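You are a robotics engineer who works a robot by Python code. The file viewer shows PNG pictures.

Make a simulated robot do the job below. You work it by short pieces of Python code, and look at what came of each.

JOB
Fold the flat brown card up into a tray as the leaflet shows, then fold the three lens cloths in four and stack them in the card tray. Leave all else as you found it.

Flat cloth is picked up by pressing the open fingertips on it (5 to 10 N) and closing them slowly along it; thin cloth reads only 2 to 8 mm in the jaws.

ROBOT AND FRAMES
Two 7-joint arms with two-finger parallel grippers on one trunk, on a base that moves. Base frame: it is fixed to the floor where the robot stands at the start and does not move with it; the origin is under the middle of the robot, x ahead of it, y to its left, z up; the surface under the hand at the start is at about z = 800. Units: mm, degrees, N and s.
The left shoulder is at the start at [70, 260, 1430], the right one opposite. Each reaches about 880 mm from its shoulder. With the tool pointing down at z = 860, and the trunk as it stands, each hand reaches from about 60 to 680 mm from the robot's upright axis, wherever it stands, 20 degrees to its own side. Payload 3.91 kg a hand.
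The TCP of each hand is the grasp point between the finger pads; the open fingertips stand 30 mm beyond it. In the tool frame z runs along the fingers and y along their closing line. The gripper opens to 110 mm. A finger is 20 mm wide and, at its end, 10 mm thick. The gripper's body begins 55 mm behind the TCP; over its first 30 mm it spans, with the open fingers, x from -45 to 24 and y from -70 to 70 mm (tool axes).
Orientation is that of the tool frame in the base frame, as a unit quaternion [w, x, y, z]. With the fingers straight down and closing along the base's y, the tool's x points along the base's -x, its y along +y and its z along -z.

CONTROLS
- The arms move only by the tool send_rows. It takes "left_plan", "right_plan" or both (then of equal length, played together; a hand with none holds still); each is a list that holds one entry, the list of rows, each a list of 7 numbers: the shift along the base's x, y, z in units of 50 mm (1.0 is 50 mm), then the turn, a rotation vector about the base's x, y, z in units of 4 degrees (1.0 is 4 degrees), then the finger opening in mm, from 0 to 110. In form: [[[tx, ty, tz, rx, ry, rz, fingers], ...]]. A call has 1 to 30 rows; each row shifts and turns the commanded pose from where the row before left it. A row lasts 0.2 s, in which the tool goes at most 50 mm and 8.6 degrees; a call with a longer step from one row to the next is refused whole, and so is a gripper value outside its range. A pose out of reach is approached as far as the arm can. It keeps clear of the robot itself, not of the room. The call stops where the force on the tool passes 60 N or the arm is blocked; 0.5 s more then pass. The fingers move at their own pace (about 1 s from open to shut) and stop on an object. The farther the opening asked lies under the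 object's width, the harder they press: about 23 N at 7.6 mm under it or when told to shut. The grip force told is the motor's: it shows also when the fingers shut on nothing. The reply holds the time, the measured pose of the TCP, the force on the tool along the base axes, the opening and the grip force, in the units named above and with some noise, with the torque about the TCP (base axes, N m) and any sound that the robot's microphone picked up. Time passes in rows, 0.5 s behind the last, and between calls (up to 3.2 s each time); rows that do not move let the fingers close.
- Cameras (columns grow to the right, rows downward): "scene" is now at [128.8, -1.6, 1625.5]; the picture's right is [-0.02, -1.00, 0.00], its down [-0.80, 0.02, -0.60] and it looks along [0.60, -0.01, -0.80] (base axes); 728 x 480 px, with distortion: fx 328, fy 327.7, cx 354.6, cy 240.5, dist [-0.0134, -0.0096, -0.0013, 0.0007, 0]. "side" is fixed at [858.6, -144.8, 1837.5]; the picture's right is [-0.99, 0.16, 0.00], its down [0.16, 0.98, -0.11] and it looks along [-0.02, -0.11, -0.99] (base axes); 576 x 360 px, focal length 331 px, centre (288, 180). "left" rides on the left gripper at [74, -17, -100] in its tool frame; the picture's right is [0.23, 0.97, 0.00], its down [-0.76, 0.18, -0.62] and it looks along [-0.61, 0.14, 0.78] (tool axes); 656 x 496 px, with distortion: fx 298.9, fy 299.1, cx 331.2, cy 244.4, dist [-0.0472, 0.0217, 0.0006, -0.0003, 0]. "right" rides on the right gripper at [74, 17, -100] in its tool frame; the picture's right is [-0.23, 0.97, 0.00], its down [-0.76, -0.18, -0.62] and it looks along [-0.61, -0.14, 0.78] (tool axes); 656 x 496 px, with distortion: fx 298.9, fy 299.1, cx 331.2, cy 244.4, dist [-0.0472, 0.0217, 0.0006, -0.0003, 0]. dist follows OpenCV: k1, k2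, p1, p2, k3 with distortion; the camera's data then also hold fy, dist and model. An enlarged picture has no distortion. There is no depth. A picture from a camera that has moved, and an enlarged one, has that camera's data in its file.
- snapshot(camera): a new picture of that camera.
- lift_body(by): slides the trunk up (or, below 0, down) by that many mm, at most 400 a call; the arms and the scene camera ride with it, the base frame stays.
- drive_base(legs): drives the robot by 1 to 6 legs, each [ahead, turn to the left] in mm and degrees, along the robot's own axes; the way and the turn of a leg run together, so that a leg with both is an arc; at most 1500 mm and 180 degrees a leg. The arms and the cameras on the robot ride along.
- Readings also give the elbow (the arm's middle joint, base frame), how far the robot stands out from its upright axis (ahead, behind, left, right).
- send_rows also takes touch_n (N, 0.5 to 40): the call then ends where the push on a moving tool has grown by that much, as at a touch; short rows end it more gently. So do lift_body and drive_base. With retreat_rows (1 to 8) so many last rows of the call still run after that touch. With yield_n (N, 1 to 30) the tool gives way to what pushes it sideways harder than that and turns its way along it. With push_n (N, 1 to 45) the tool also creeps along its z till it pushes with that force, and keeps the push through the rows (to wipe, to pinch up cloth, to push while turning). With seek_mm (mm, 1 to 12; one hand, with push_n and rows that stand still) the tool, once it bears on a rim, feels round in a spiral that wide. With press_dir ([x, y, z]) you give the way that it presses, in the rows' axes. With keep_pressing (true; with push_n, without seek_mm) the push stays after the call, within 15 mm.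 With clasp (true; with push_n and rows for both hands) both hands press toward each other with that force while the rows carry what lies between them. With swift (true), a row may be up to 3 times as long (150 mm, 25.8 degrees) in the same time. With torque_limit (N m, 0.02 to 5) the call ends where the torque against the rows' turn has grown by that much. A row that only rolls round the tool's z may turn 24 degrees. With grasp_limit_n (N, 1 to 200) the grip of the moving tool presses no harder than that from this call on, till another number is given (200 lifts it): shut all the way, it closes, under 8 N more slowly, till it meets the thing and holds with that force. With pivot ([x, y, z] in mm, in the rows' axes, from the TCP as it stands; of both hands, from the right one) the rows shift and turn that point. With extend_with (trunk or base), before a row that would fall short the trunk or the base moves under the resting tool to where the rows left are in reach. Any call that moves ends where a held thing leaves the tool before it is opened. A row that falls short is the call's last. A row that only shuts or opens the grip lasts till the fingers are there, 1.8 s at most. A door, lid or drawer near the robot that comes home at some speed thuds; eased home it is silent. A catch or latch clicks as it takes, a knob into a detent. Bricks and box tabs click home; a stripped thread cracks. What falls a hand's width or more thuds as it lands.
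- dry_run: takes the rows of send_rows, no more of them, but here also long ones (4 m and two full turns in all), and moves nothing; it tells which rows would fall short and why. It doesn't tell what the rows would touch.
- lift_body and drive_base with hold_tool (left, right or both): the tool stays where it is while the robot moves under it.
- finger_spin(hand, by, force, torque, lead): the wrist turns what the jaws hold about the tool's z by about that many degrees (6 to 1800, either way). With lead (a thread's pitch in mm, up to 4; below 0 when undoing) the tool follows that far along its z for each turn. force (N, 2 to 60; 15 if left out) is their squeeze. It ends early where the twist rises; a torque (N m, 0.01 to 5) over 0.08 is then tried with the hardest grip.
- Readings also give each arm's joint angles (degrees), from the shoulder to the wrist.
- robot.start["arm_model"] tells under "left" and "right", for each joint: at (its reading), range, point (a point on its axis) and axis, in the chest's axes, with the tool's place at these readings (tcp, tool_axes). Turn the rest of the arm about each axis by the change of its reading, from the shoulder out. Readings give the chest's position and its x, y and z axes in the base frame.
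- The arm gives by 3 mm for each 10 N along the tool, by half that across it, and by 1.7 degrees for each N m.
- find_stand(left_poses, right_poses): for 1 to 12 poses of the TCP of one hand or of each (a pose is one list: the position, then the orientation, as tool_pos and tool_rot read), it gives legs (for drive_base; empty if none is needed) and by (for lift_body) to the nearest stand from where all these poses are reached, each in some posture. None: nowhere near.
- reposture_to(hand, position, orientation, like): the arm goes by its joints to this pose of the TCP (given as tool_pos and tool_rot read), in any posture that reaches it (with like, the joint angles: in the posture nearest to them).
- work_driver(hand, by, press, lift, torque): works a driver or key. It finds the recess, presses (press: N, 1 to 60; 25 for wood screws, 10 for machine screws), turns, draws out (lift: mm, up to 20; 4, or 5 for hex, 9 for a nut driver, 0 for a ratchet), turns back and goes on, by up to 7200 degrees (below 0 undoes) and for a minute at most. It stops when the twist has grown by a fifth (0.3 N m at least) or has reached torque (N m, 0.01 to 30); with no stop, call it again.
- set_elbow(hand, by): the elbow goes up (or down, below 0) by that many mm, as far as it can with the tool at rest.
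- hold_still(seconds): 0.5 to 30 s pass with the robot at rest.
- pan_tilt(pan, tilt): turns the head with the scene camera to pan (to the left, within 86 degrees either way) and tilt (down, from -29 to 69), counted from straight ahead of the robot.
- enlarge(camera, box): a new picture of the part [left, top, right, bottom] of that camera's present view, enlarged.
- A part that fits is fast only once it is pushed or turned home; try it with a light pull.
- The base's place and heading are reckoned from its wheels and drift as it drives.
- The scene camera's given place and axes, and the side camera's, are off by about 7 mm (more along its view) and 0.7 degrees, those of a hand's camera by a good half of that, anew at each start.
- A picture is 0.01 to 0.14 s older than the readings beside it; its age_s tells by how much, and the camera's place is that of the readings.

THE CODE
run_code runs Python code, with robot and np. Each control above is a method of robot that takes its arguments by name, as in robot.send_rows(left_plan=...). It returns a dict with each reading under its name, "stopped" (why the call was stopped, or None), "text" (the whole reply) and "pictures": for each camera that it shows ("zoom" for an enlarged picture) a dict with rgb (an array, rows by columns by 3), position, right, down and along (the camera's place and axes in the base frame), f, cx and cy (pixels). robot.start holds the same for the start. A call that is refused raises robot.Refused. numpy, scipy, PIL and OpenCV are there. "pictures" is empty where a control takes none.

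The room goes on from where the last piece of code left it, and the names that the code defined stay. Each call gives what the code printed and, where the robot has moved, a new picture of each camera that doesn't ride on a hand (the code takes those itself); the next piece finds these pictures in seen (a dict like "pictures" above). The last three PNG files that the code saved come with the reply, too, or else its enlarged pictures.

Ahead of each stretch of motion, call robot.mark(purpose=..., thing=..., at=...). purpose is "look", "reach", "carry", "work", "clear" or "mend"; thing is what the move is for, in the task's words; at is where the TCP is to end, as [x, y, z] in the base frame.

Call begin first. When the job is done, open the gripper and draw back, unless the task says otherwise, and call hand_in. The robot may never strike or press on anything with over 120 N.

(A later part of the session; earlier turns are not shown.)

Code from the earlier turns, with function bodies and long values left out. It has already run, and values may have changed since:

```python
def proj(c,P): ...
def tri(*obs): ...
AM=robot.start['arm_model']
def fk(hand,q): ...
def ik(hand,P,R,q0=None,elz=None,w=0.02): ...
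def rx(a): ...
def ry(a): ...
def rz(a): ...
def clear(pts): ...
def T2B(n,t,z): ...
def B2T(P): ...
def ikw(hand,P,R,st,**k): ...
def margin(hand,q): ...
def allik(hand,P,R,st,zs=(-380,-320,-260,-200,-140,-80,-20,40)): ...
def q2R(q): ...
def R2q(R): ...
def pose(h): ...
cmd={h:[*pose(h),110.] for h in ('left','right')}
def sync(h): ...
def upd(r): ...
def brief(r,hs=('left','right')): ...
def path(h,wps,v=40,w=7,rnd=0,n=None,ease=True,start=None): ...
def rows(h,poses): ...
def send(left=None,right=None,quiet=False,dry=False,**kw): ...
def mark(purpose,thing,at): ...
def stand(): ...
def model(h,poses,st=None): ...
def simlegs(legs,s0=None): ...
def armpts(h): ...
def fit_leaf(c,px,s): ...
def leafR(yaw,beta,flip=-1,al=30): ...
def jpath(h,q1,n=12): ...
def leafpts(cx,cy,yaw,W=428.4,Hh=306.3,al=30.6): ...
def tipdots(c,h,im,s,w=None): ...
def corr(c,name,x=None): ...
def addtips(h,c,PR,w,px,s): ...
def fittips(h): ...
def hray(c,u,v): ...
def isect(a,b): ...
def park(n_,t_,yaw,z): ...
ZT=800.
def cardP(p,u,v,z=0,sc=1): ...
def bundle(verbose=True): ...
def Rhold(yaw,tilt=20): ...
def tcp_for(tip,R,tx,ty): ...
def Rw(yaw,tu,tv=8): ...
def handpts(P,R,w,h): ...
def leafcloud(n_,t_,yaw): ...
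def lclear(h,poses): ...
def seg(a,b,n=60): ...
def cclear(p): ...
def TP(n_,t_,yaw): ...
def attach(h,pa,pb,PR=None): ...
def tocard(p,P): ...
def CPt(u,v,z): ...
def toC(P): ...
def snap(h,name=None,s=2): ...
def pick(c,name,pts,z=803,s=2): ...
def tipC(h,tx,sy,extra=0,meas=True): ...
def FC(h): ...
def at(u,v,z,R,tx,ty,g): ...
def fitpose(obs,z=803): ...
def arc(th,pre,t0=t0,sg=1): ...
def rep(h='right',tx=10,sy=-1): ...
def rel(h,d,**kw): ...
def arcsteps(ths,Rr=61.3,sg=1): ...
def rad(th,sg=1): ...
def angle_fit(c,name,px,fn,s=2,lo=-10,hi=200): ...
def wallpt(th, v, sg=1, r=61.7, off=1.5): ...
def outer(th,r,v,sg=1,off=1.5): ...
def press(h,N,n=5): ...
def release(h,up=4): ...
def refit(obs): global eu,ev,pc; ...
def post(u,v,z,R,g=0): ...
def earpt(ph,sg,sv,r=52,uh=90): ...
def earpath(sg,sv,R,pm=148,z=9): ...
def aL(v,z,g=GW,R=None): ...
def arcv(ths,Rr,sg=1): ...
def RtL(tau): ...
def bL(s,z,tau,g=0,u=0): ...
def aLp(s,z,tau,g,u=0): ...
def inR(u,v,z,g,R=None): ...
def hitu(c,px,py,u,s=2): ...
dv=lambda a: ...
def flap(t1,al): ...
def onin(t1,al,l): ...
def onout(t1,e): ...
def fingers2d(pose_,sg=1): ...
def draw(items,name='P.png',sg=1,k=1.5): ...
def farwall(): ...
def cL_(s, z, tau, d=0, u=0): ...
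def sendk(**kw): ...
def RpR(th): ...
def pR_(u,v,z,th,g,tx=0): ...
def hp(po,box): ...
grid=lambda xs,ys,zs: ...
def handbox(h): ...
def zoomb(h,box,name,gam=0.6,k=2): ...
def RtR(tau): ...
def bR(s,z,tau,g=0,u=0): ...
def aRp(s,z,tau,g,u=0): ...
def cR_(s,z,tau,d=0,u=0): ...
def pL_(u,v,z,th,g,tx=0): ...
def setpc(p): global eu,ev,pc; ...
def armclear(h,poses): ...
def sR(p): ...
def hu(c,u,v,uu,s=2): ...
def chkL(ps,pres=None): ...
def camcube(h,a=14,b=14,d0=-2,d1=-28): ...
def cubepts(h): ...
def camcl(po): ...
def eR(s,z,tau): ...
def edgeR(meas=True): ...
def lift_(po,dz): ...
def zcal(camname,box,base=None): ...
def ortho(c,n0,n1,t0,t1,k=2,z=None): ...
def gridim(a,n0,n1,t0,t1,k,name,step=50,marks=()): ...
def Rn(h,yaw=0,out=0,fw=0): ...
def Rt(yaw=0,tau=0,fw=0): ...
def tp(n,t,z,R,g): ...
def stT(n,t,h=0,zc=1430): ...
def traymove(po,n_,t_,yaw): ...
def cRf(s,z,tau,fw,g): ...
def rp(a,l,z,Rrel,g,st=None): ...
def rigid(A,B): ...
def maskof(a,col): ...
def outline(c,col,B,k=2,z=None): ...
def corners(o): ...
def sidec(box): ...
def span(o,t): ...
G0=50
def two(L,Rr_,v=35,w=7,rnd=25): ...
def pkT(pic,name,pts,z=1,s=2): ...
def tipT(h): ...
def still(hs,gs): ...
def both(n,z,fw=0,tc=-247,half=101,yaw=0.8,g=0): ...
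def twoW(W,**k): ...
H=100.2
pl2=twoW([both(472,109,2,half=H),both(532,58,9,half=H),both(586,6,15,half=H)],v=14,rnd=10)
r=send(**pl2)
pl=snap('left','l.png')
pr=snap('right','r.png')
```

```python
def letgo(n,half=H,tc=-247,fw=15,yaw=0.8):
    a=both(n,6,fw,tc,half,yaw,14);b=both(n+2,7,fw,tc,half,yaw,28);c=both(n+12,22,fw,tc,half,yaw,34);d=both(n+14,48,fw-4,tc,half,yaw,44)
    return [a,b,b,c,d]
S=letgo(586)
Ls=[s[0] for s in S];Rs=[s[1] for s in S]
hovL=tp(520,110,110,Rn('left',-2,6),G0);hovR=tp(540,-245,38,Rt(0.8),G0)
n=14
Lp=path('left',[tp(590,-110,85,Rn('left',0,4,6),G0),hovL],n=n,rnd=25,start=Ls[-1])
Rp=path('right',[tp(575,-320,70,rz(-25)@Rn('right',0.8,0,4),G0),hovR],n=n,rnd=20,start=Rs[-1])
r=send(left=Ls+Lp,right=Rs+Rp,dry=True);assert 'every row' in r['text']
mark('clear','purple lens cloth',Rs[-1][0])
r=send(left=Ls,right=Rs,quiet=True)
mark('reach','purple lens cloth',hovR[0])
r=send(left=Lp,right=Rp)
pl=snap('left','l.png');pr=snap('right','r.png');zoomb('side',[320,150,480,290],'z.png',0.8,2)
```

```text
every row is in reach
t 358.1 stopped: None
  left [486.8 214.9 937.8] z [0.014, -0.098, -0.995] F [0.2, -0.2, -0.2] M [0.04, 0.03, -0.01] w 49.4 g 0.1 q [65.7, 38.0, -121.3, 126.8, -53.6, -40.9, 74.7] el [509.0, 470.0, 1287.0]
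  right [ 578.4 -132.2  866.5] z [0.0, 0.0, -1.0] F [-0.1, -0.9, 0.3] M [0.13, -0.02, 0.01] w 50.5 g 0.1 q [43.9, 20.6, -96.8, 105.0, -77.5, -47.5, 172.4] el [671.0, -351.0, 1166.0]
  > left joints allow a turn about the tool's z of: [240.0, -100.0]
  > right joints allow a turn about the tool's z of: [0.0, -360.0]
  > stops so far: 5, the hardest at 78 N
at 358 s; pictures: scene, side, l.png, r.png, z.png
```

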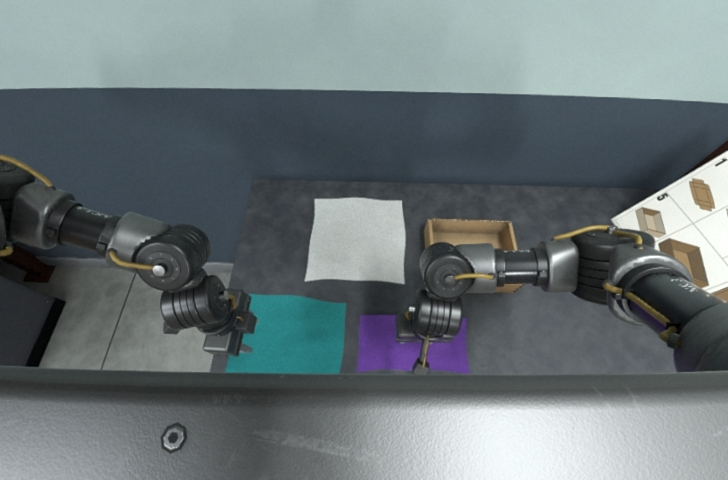

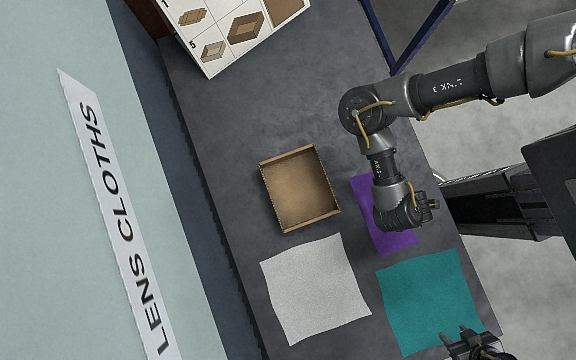

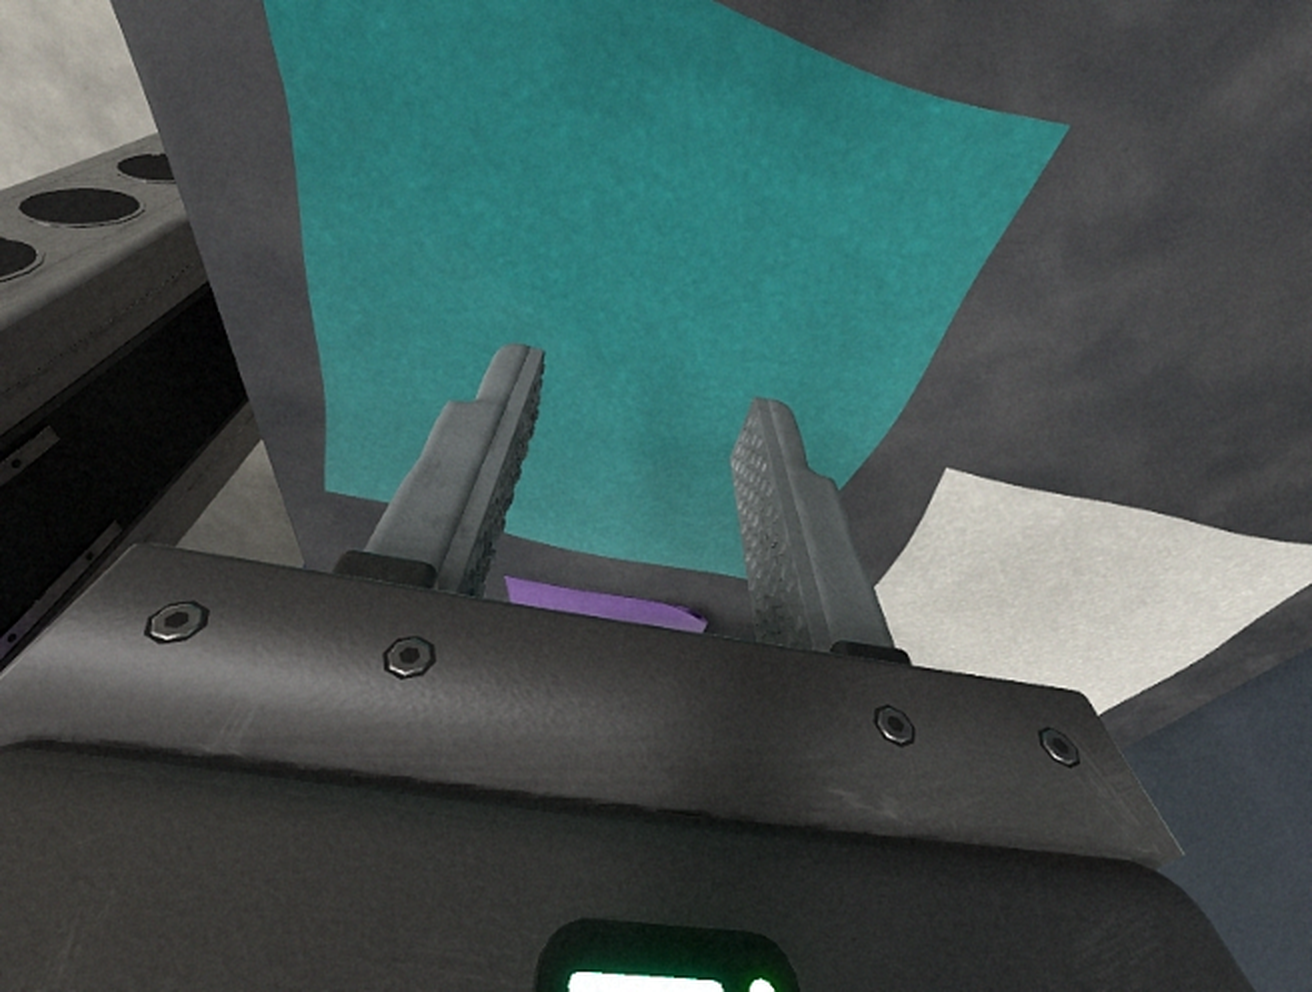

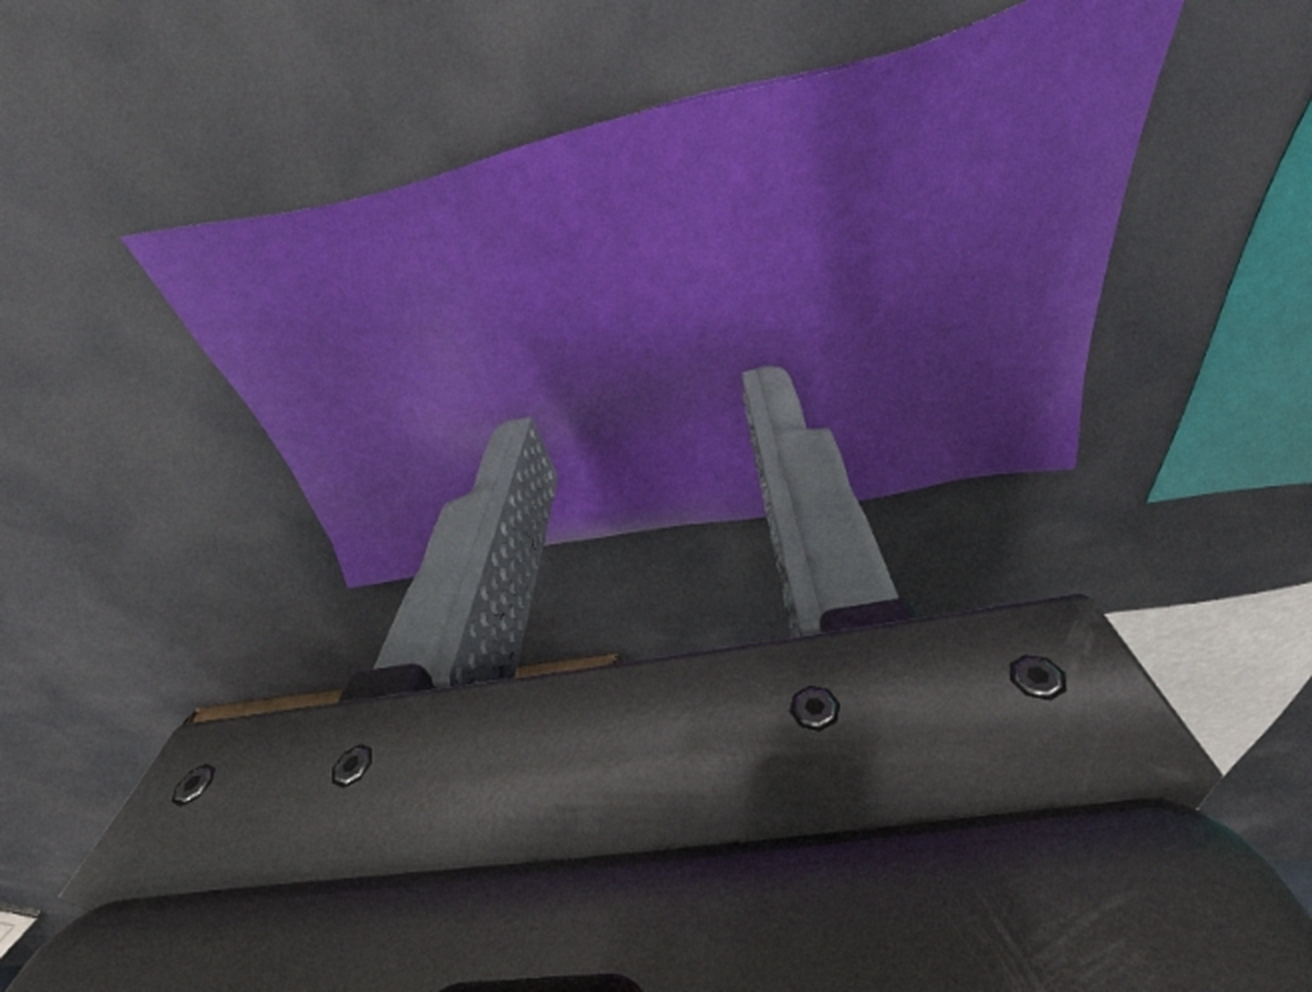

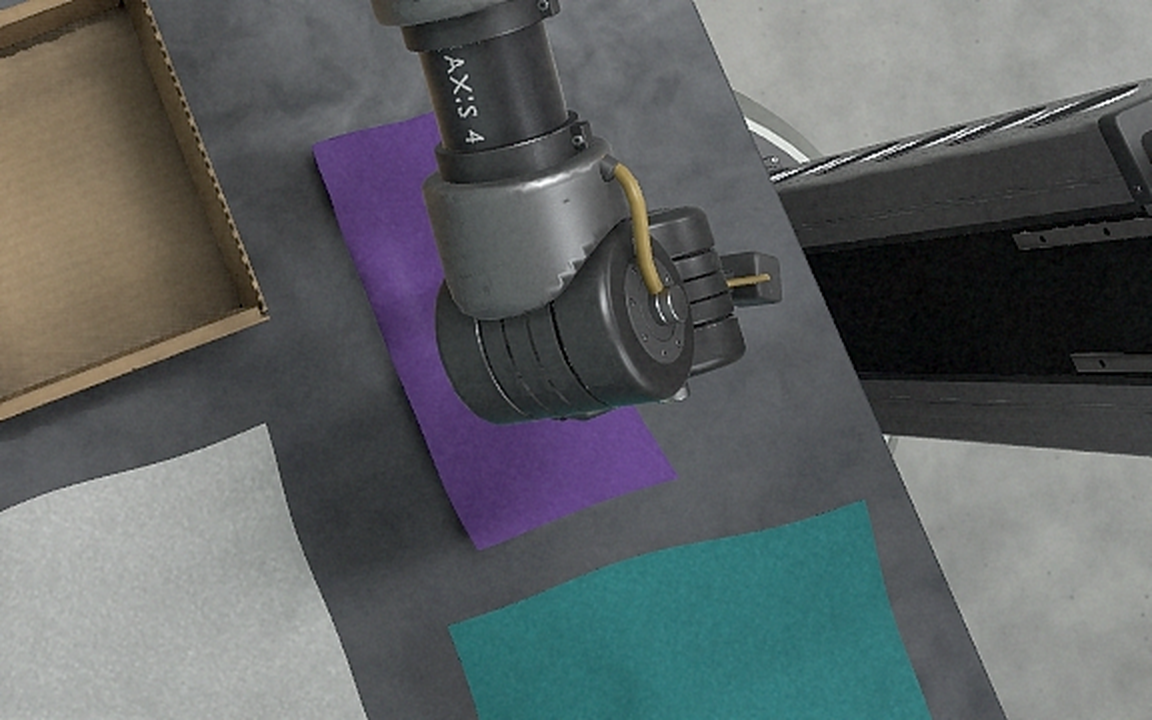

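```python
print(pkT(pr,'right',[(120,236),(1180,10),(1110,250),(268,430),(640,110)],2),pkT(pr,'right',[(347,588),(1076,468),(650,530)],6))
ct=zcal('scene',[415,205,535,300]);cd=sidec([245,135,355,245])
a=ortho(cd,640,870,-540,-270,3,ZT+64);gridim(a,640,870,-540,-270,3,'P.png',step=20)
print(AM['right']['range'])
```

```text
[[473.7, -370.3], [483.6, -116.4], [533.2, -118.7], [535.0, -369.1], [476.8, -232.3]] [[604.0, -380.0], [603.8, -115.8], [599.8, -258.7]]
[[-66.0, 170.0], [-23.0, 147.0], [-147.0, 147.0], [2.0, 144.0], [-84.0, 84.0], [-115.0, 115.0], [-172.0, 172.0]]
at 358 s; pictures: P.png
```

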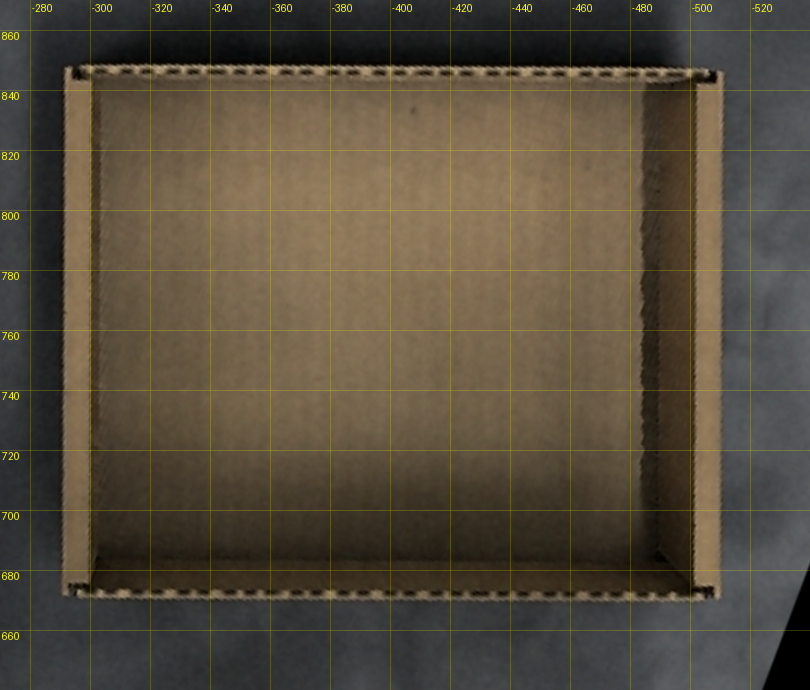

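```python
p2=tp(539,-245,8,Rt(0),G0)
mark('work','purple lens cloth',p2[0]-[0,0,5])
r=send(right=path('right',[p2],n=3),quiet=True)
r=send(**still(('right',),[G0]*5+[45,40,35,30,25,20,15,0,0,0]),push_n=8)
print(tipT('right'))
pr=snap('right','r.png');zoomb('right',[200,60,460,260],'z.png',0.7,2)
```

```text
t 364.3 stopped: None
  right [ 578.  -131.4  831.8] z [0.006, 0.003, -1.0] F [0.0, -0.6, 9.1] M [0.1, 0.01, 0.01] w 1.9 g 23.0 q [40.5, 21.1, -97.0, 98.5, -68.1, -49.2, 161.9] el [655.0, -358.0, 1152.0]
  > right joints allow a turn about the tool's z of: [20.0, -360.0]
  > stops so far: 5, the hardest at 78 N
[ 540.  -244.9    1.8]
at 364 s; pictures: scene, side, r.png, z.png
```

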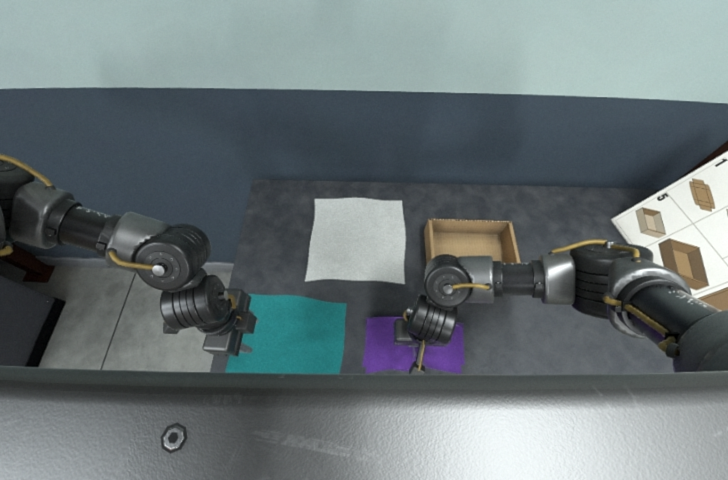

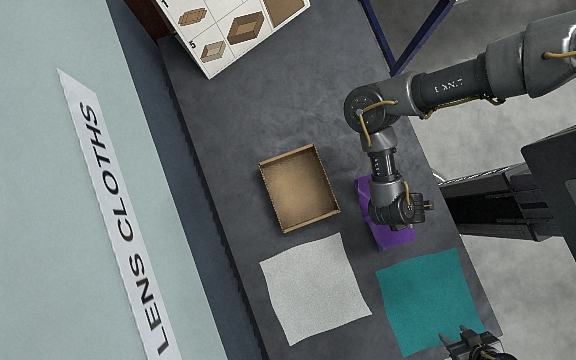

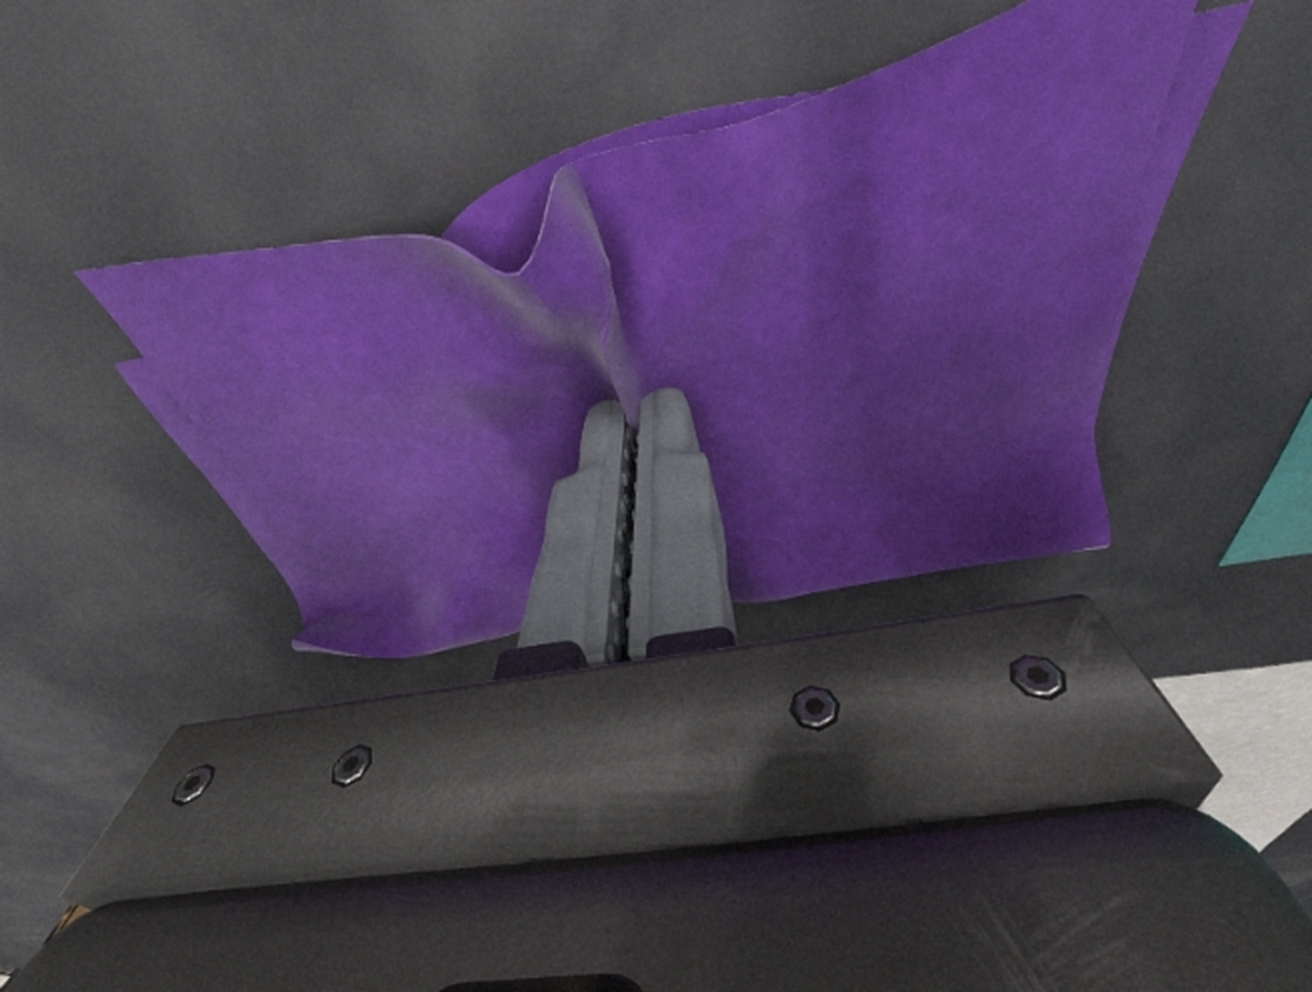

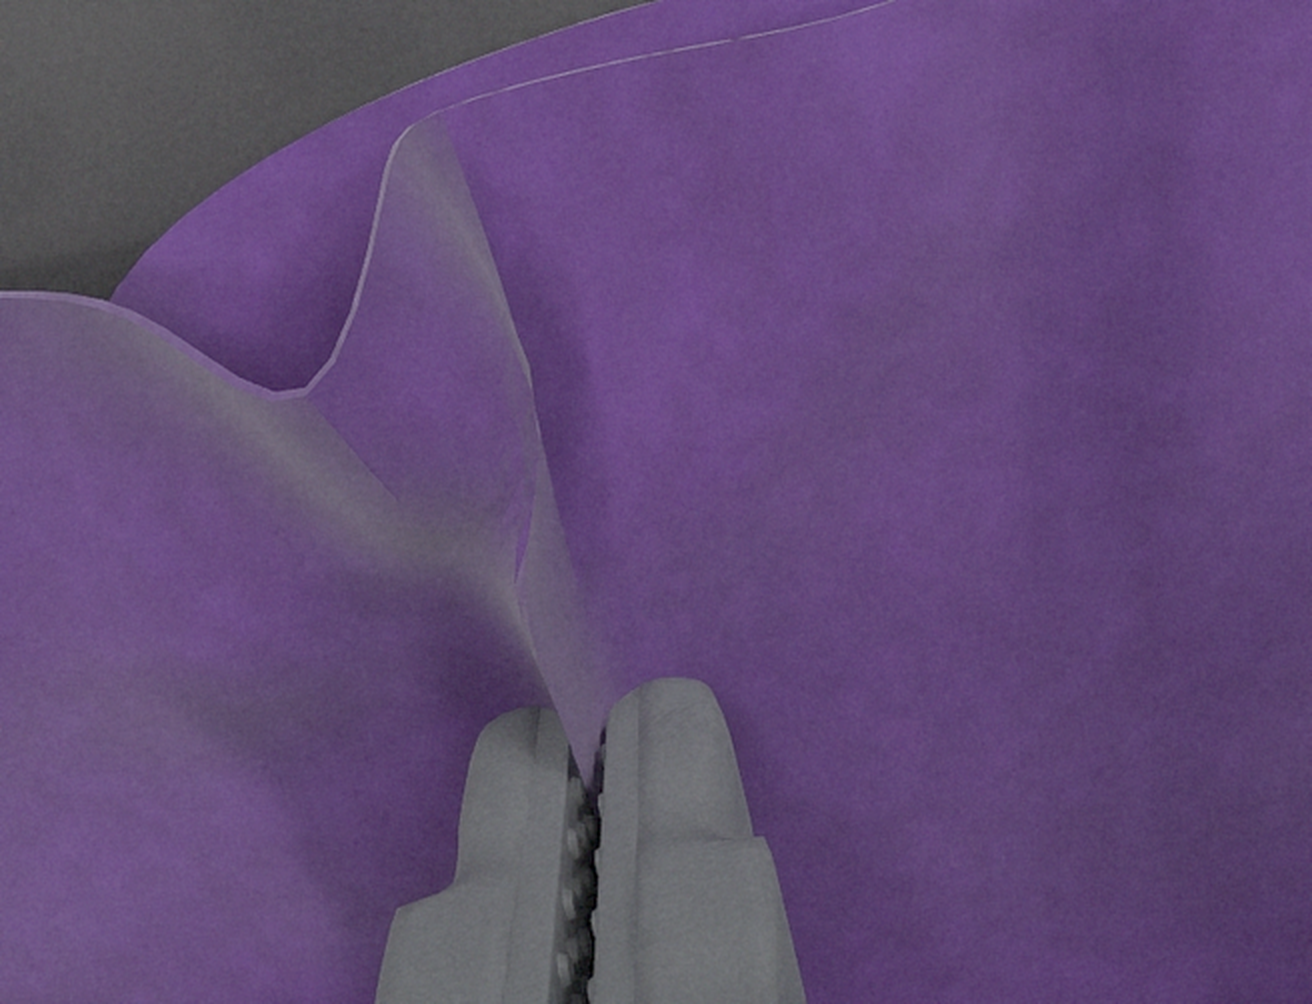

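```python
print('right end',pkT(pr,'right',[(75,272),(115,365),(142,357),(292,645)],2),'left end',pkT(pr,'right',[(1195,0),(1252,3),(1110,545),(1095,430)],2))
zoomb('scene',[355,305,475,380],'z.png',0.7,2)
zoomb('right',[20,100,220,350],'r.png',0.7,2)
zoomb('side',[345,165,435,260],'l.png',0.7,2)
```

```text
right end [[473.6, -350.7], [493.4, -359.6], [493.2, -352.0], [596.0, -383.7]] left end [[479.6, -136.3], [482.3, -127.3], [610.6, -120.6], [565.9, -134.0]]
at 364 s; pictures: z.png, r.png, l.png
```

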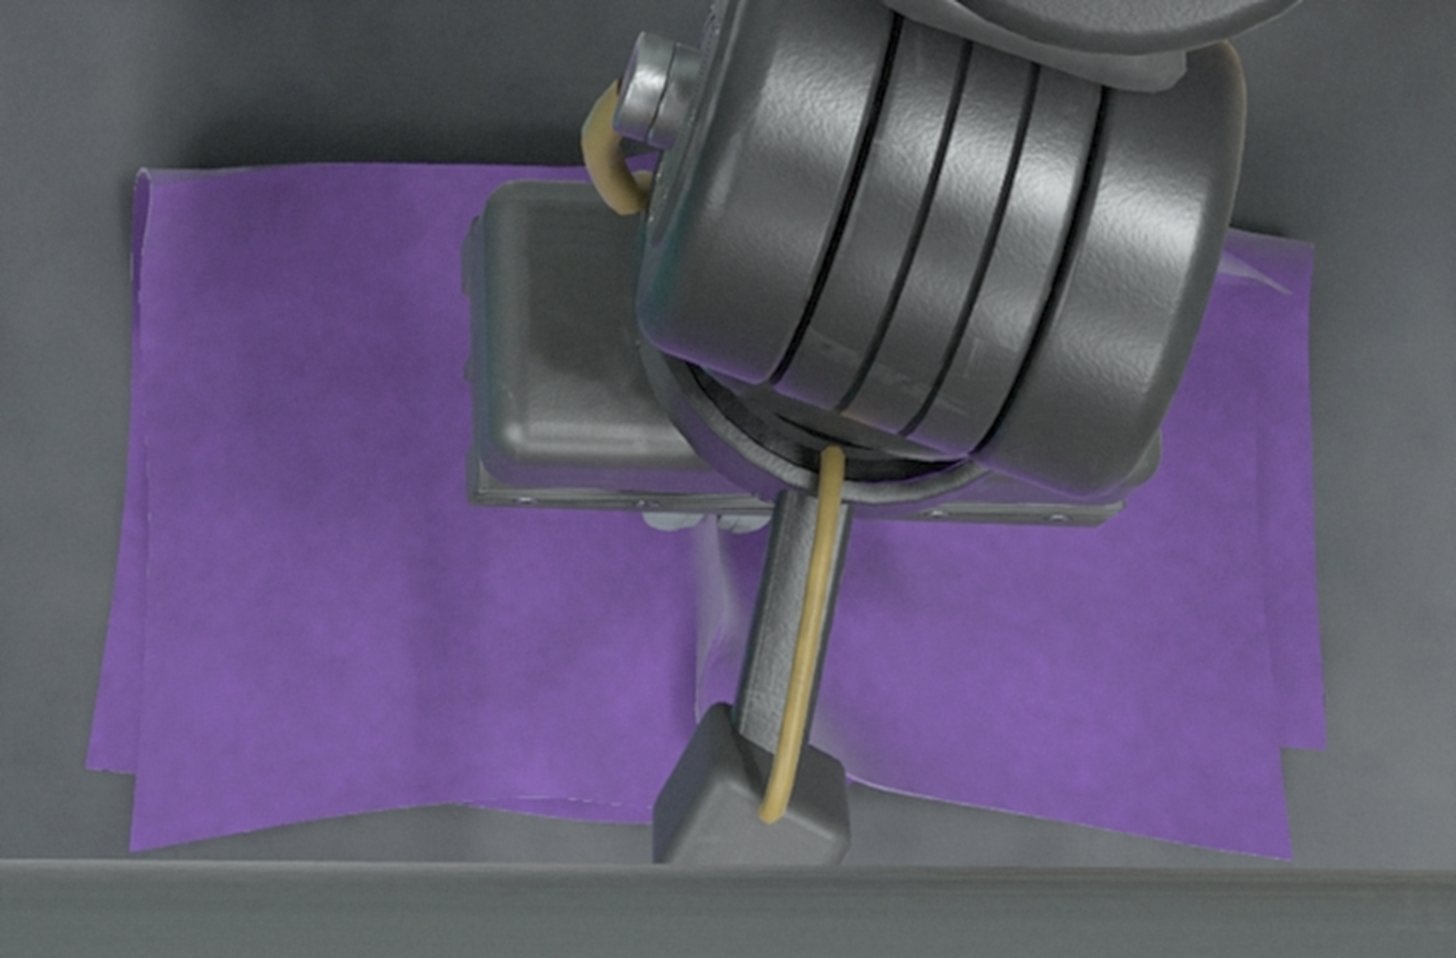

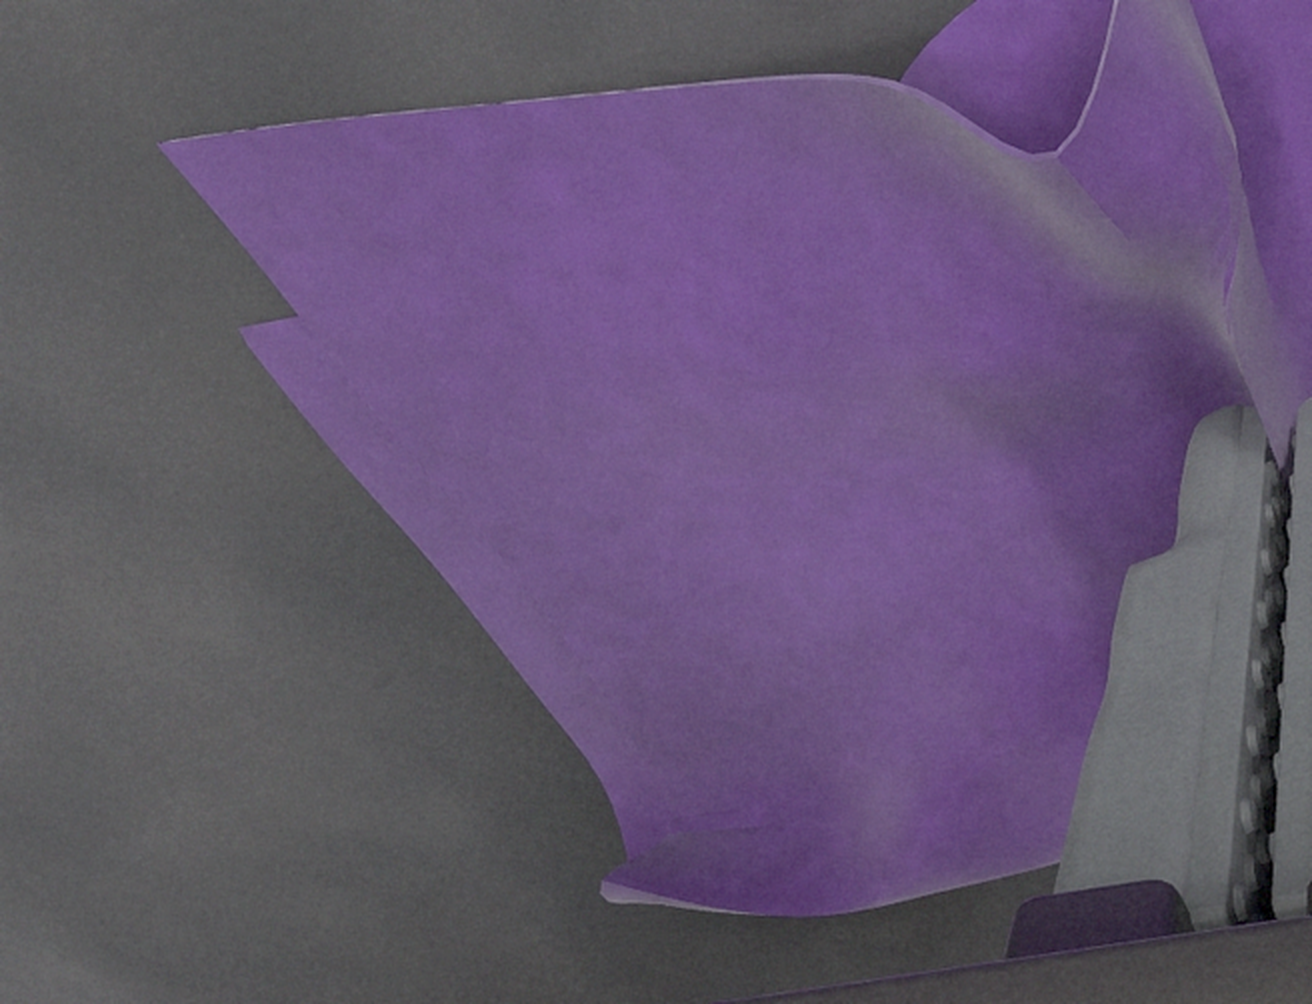

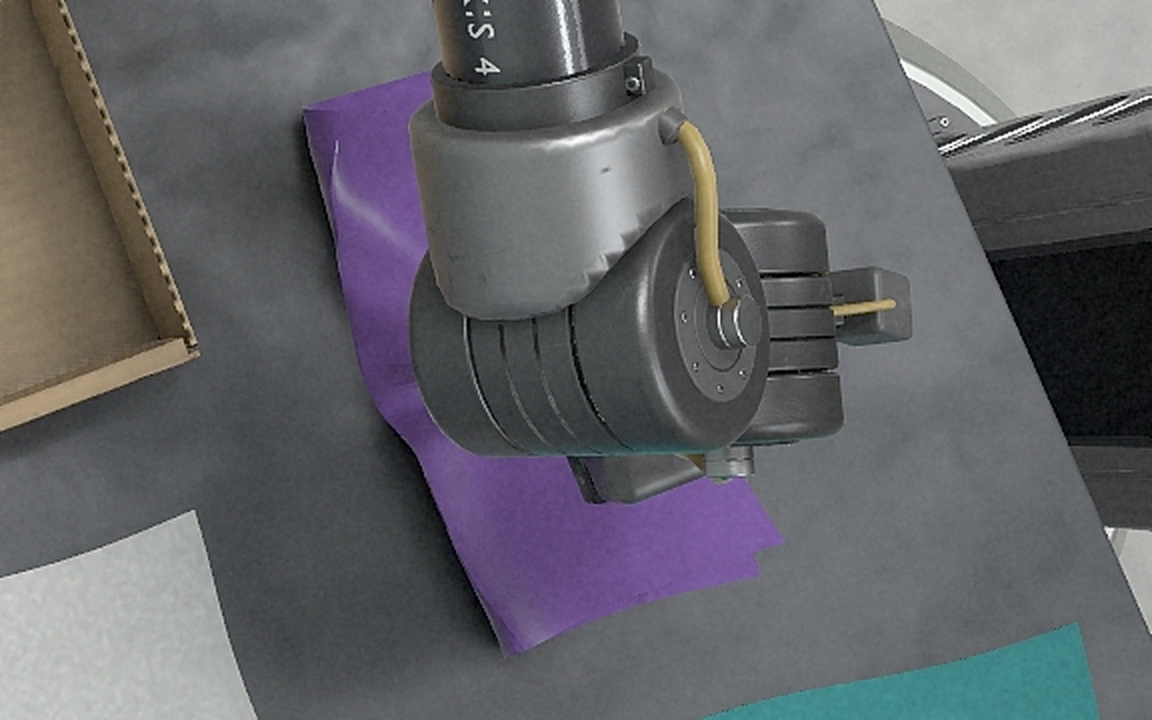

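```python
mark('mend','purple lens cloth',pose('right')[0])
cmd['right'][2]=0
r=send(**still(('right',),[14,20,26,32,38,44,50,54,54]),push_n=6)
print(tipT('right'))
pr=snap('right','r.png');zoomb('scene',[355,305,475,380],'z.png',0.7,2)
```

```text
t 368.1 stopped: None
  right [ 578.  -131.6  831.9] z [0.006, 0.003, -1.0] F [-0.8, -0.2, 5.0] M [0.14, 0.01, 0.0] w 53.6 g 0.0 q [40.4, 21.2, -96.8, 98.6, -68.3, -49.3, 162.0] el [655.0, -359.0, 1152.0]
  > right joints allow a turn about the tool's z of: [20.0, -360.0]
  > stops so far: 5, the hardest at 78 N
[ 539.9 -245.1    1.9]
at 368 s; pictures: scene, side, r.png, z.png
```

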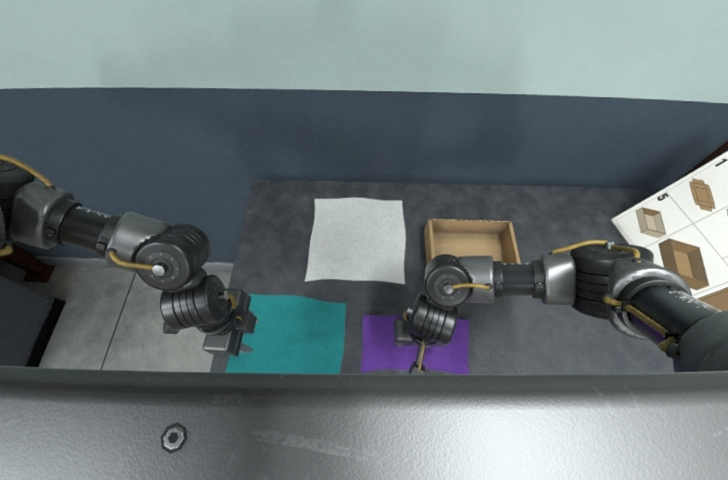

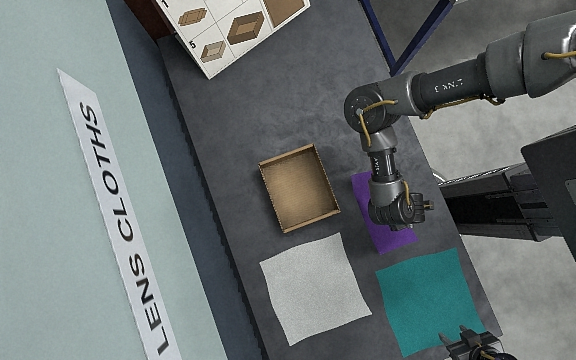

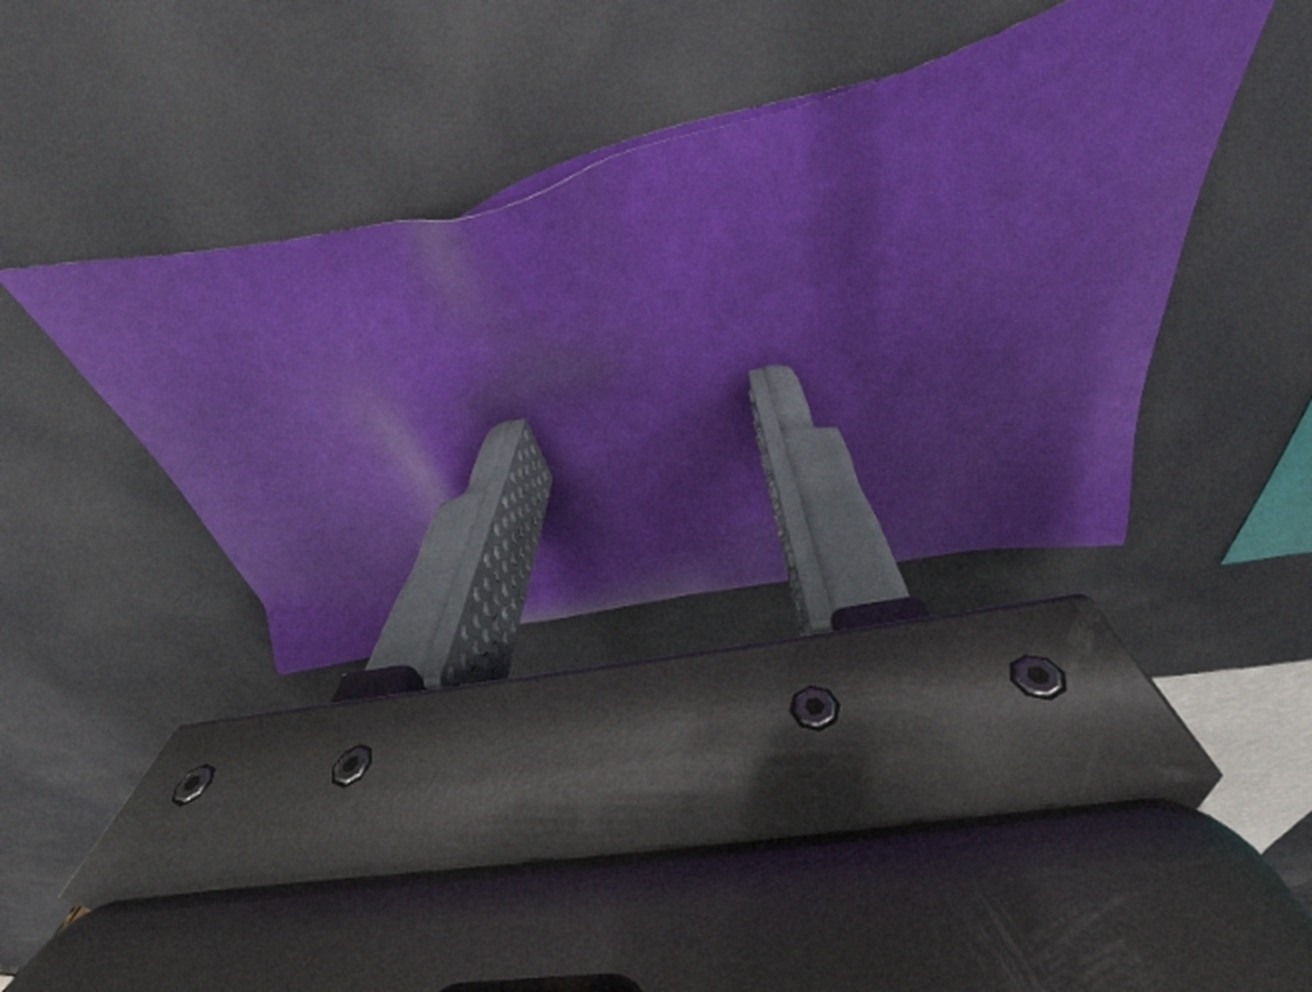

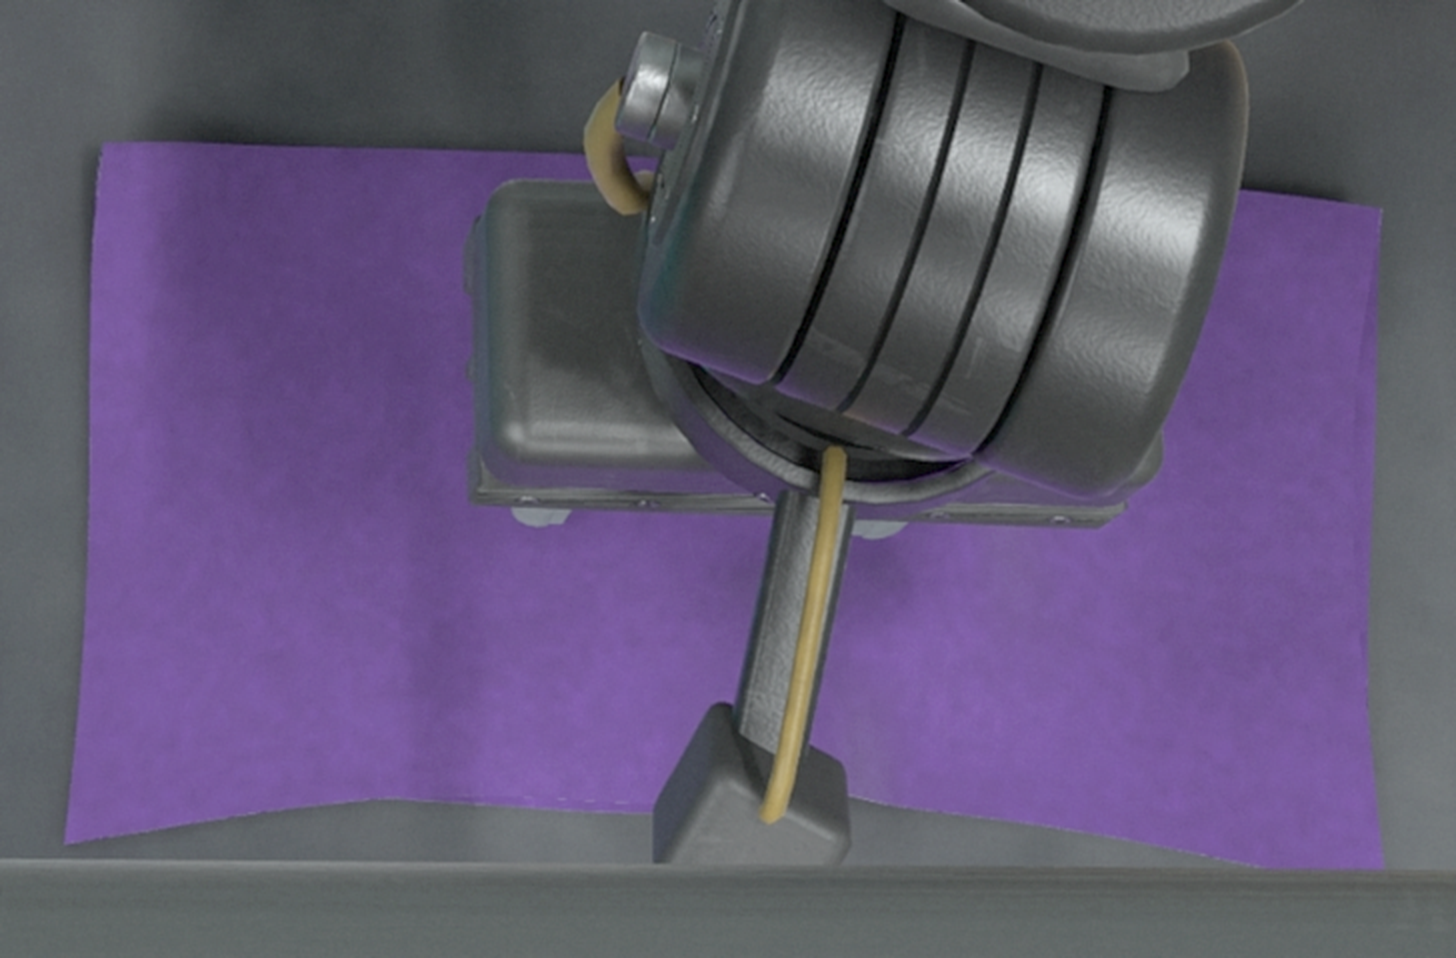

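```python
E=pkT(pr,'right',[(1125,544),(277,673),(650,600)],4);print(E,pkT(pr,'right',[(0,268),(1150,330),(130,430),(1272,3)],2))
tc=(E[0][1]+E[1][1])/2;nc=E[2][0]-7;print(tc,nc)
G2=72
a=tp(541,-245,10,Rt(0),56);b=tp(570,tc,20,Rt(0),G2);c=tp(nc,tc,12,Rt(0),G2);d=tp(nc,tc,7,Rt(0),G2)
mark('work','purple lens cloth',d[0])
r=send(right=[tp(540,-245,8,Rt(0),54)]+path('right',[b,c,d],n=6,start=a),quiet=True)
r=send(**still(('right',),[G2]*5+[66,60,54,48,42,36,30,24,20,20]),push_n=7)
print(tipT('right'))
pr=snap('right','r.png');zoomb('scene',[355,305,475,380],'z.png',0.7,2)
```

```text
[[609.4, -118.4], [606.4, -396.9], [599.4, -258.5]] [[469.0, -365.1], [540.5, -127.5], [508.9, -370.4], [483.6, -124.1]]
-257.65 592.4
t 375.0 stopped: None
  right [ 632.2 -133.6  831.9] z [-0.006, 0.001, -1.0] F [-0.8, -0.3, 7.4] M [0.08, -0.01, 0.0] w 19.9 g 1.6 q [43.3, 22.4, -93.6, 92.4, -66.5, -43.0, 153.3] el [670.0, -363.0, 1167.0]
  > right joints allow a turn about the tool's z of: [30.0, -350.0]
  > stops so far: 5, the hardest at 78 N
[ 592.3 -257.9    1.9]
at 375 s; pictures: scene, side, r.png, z.png
```

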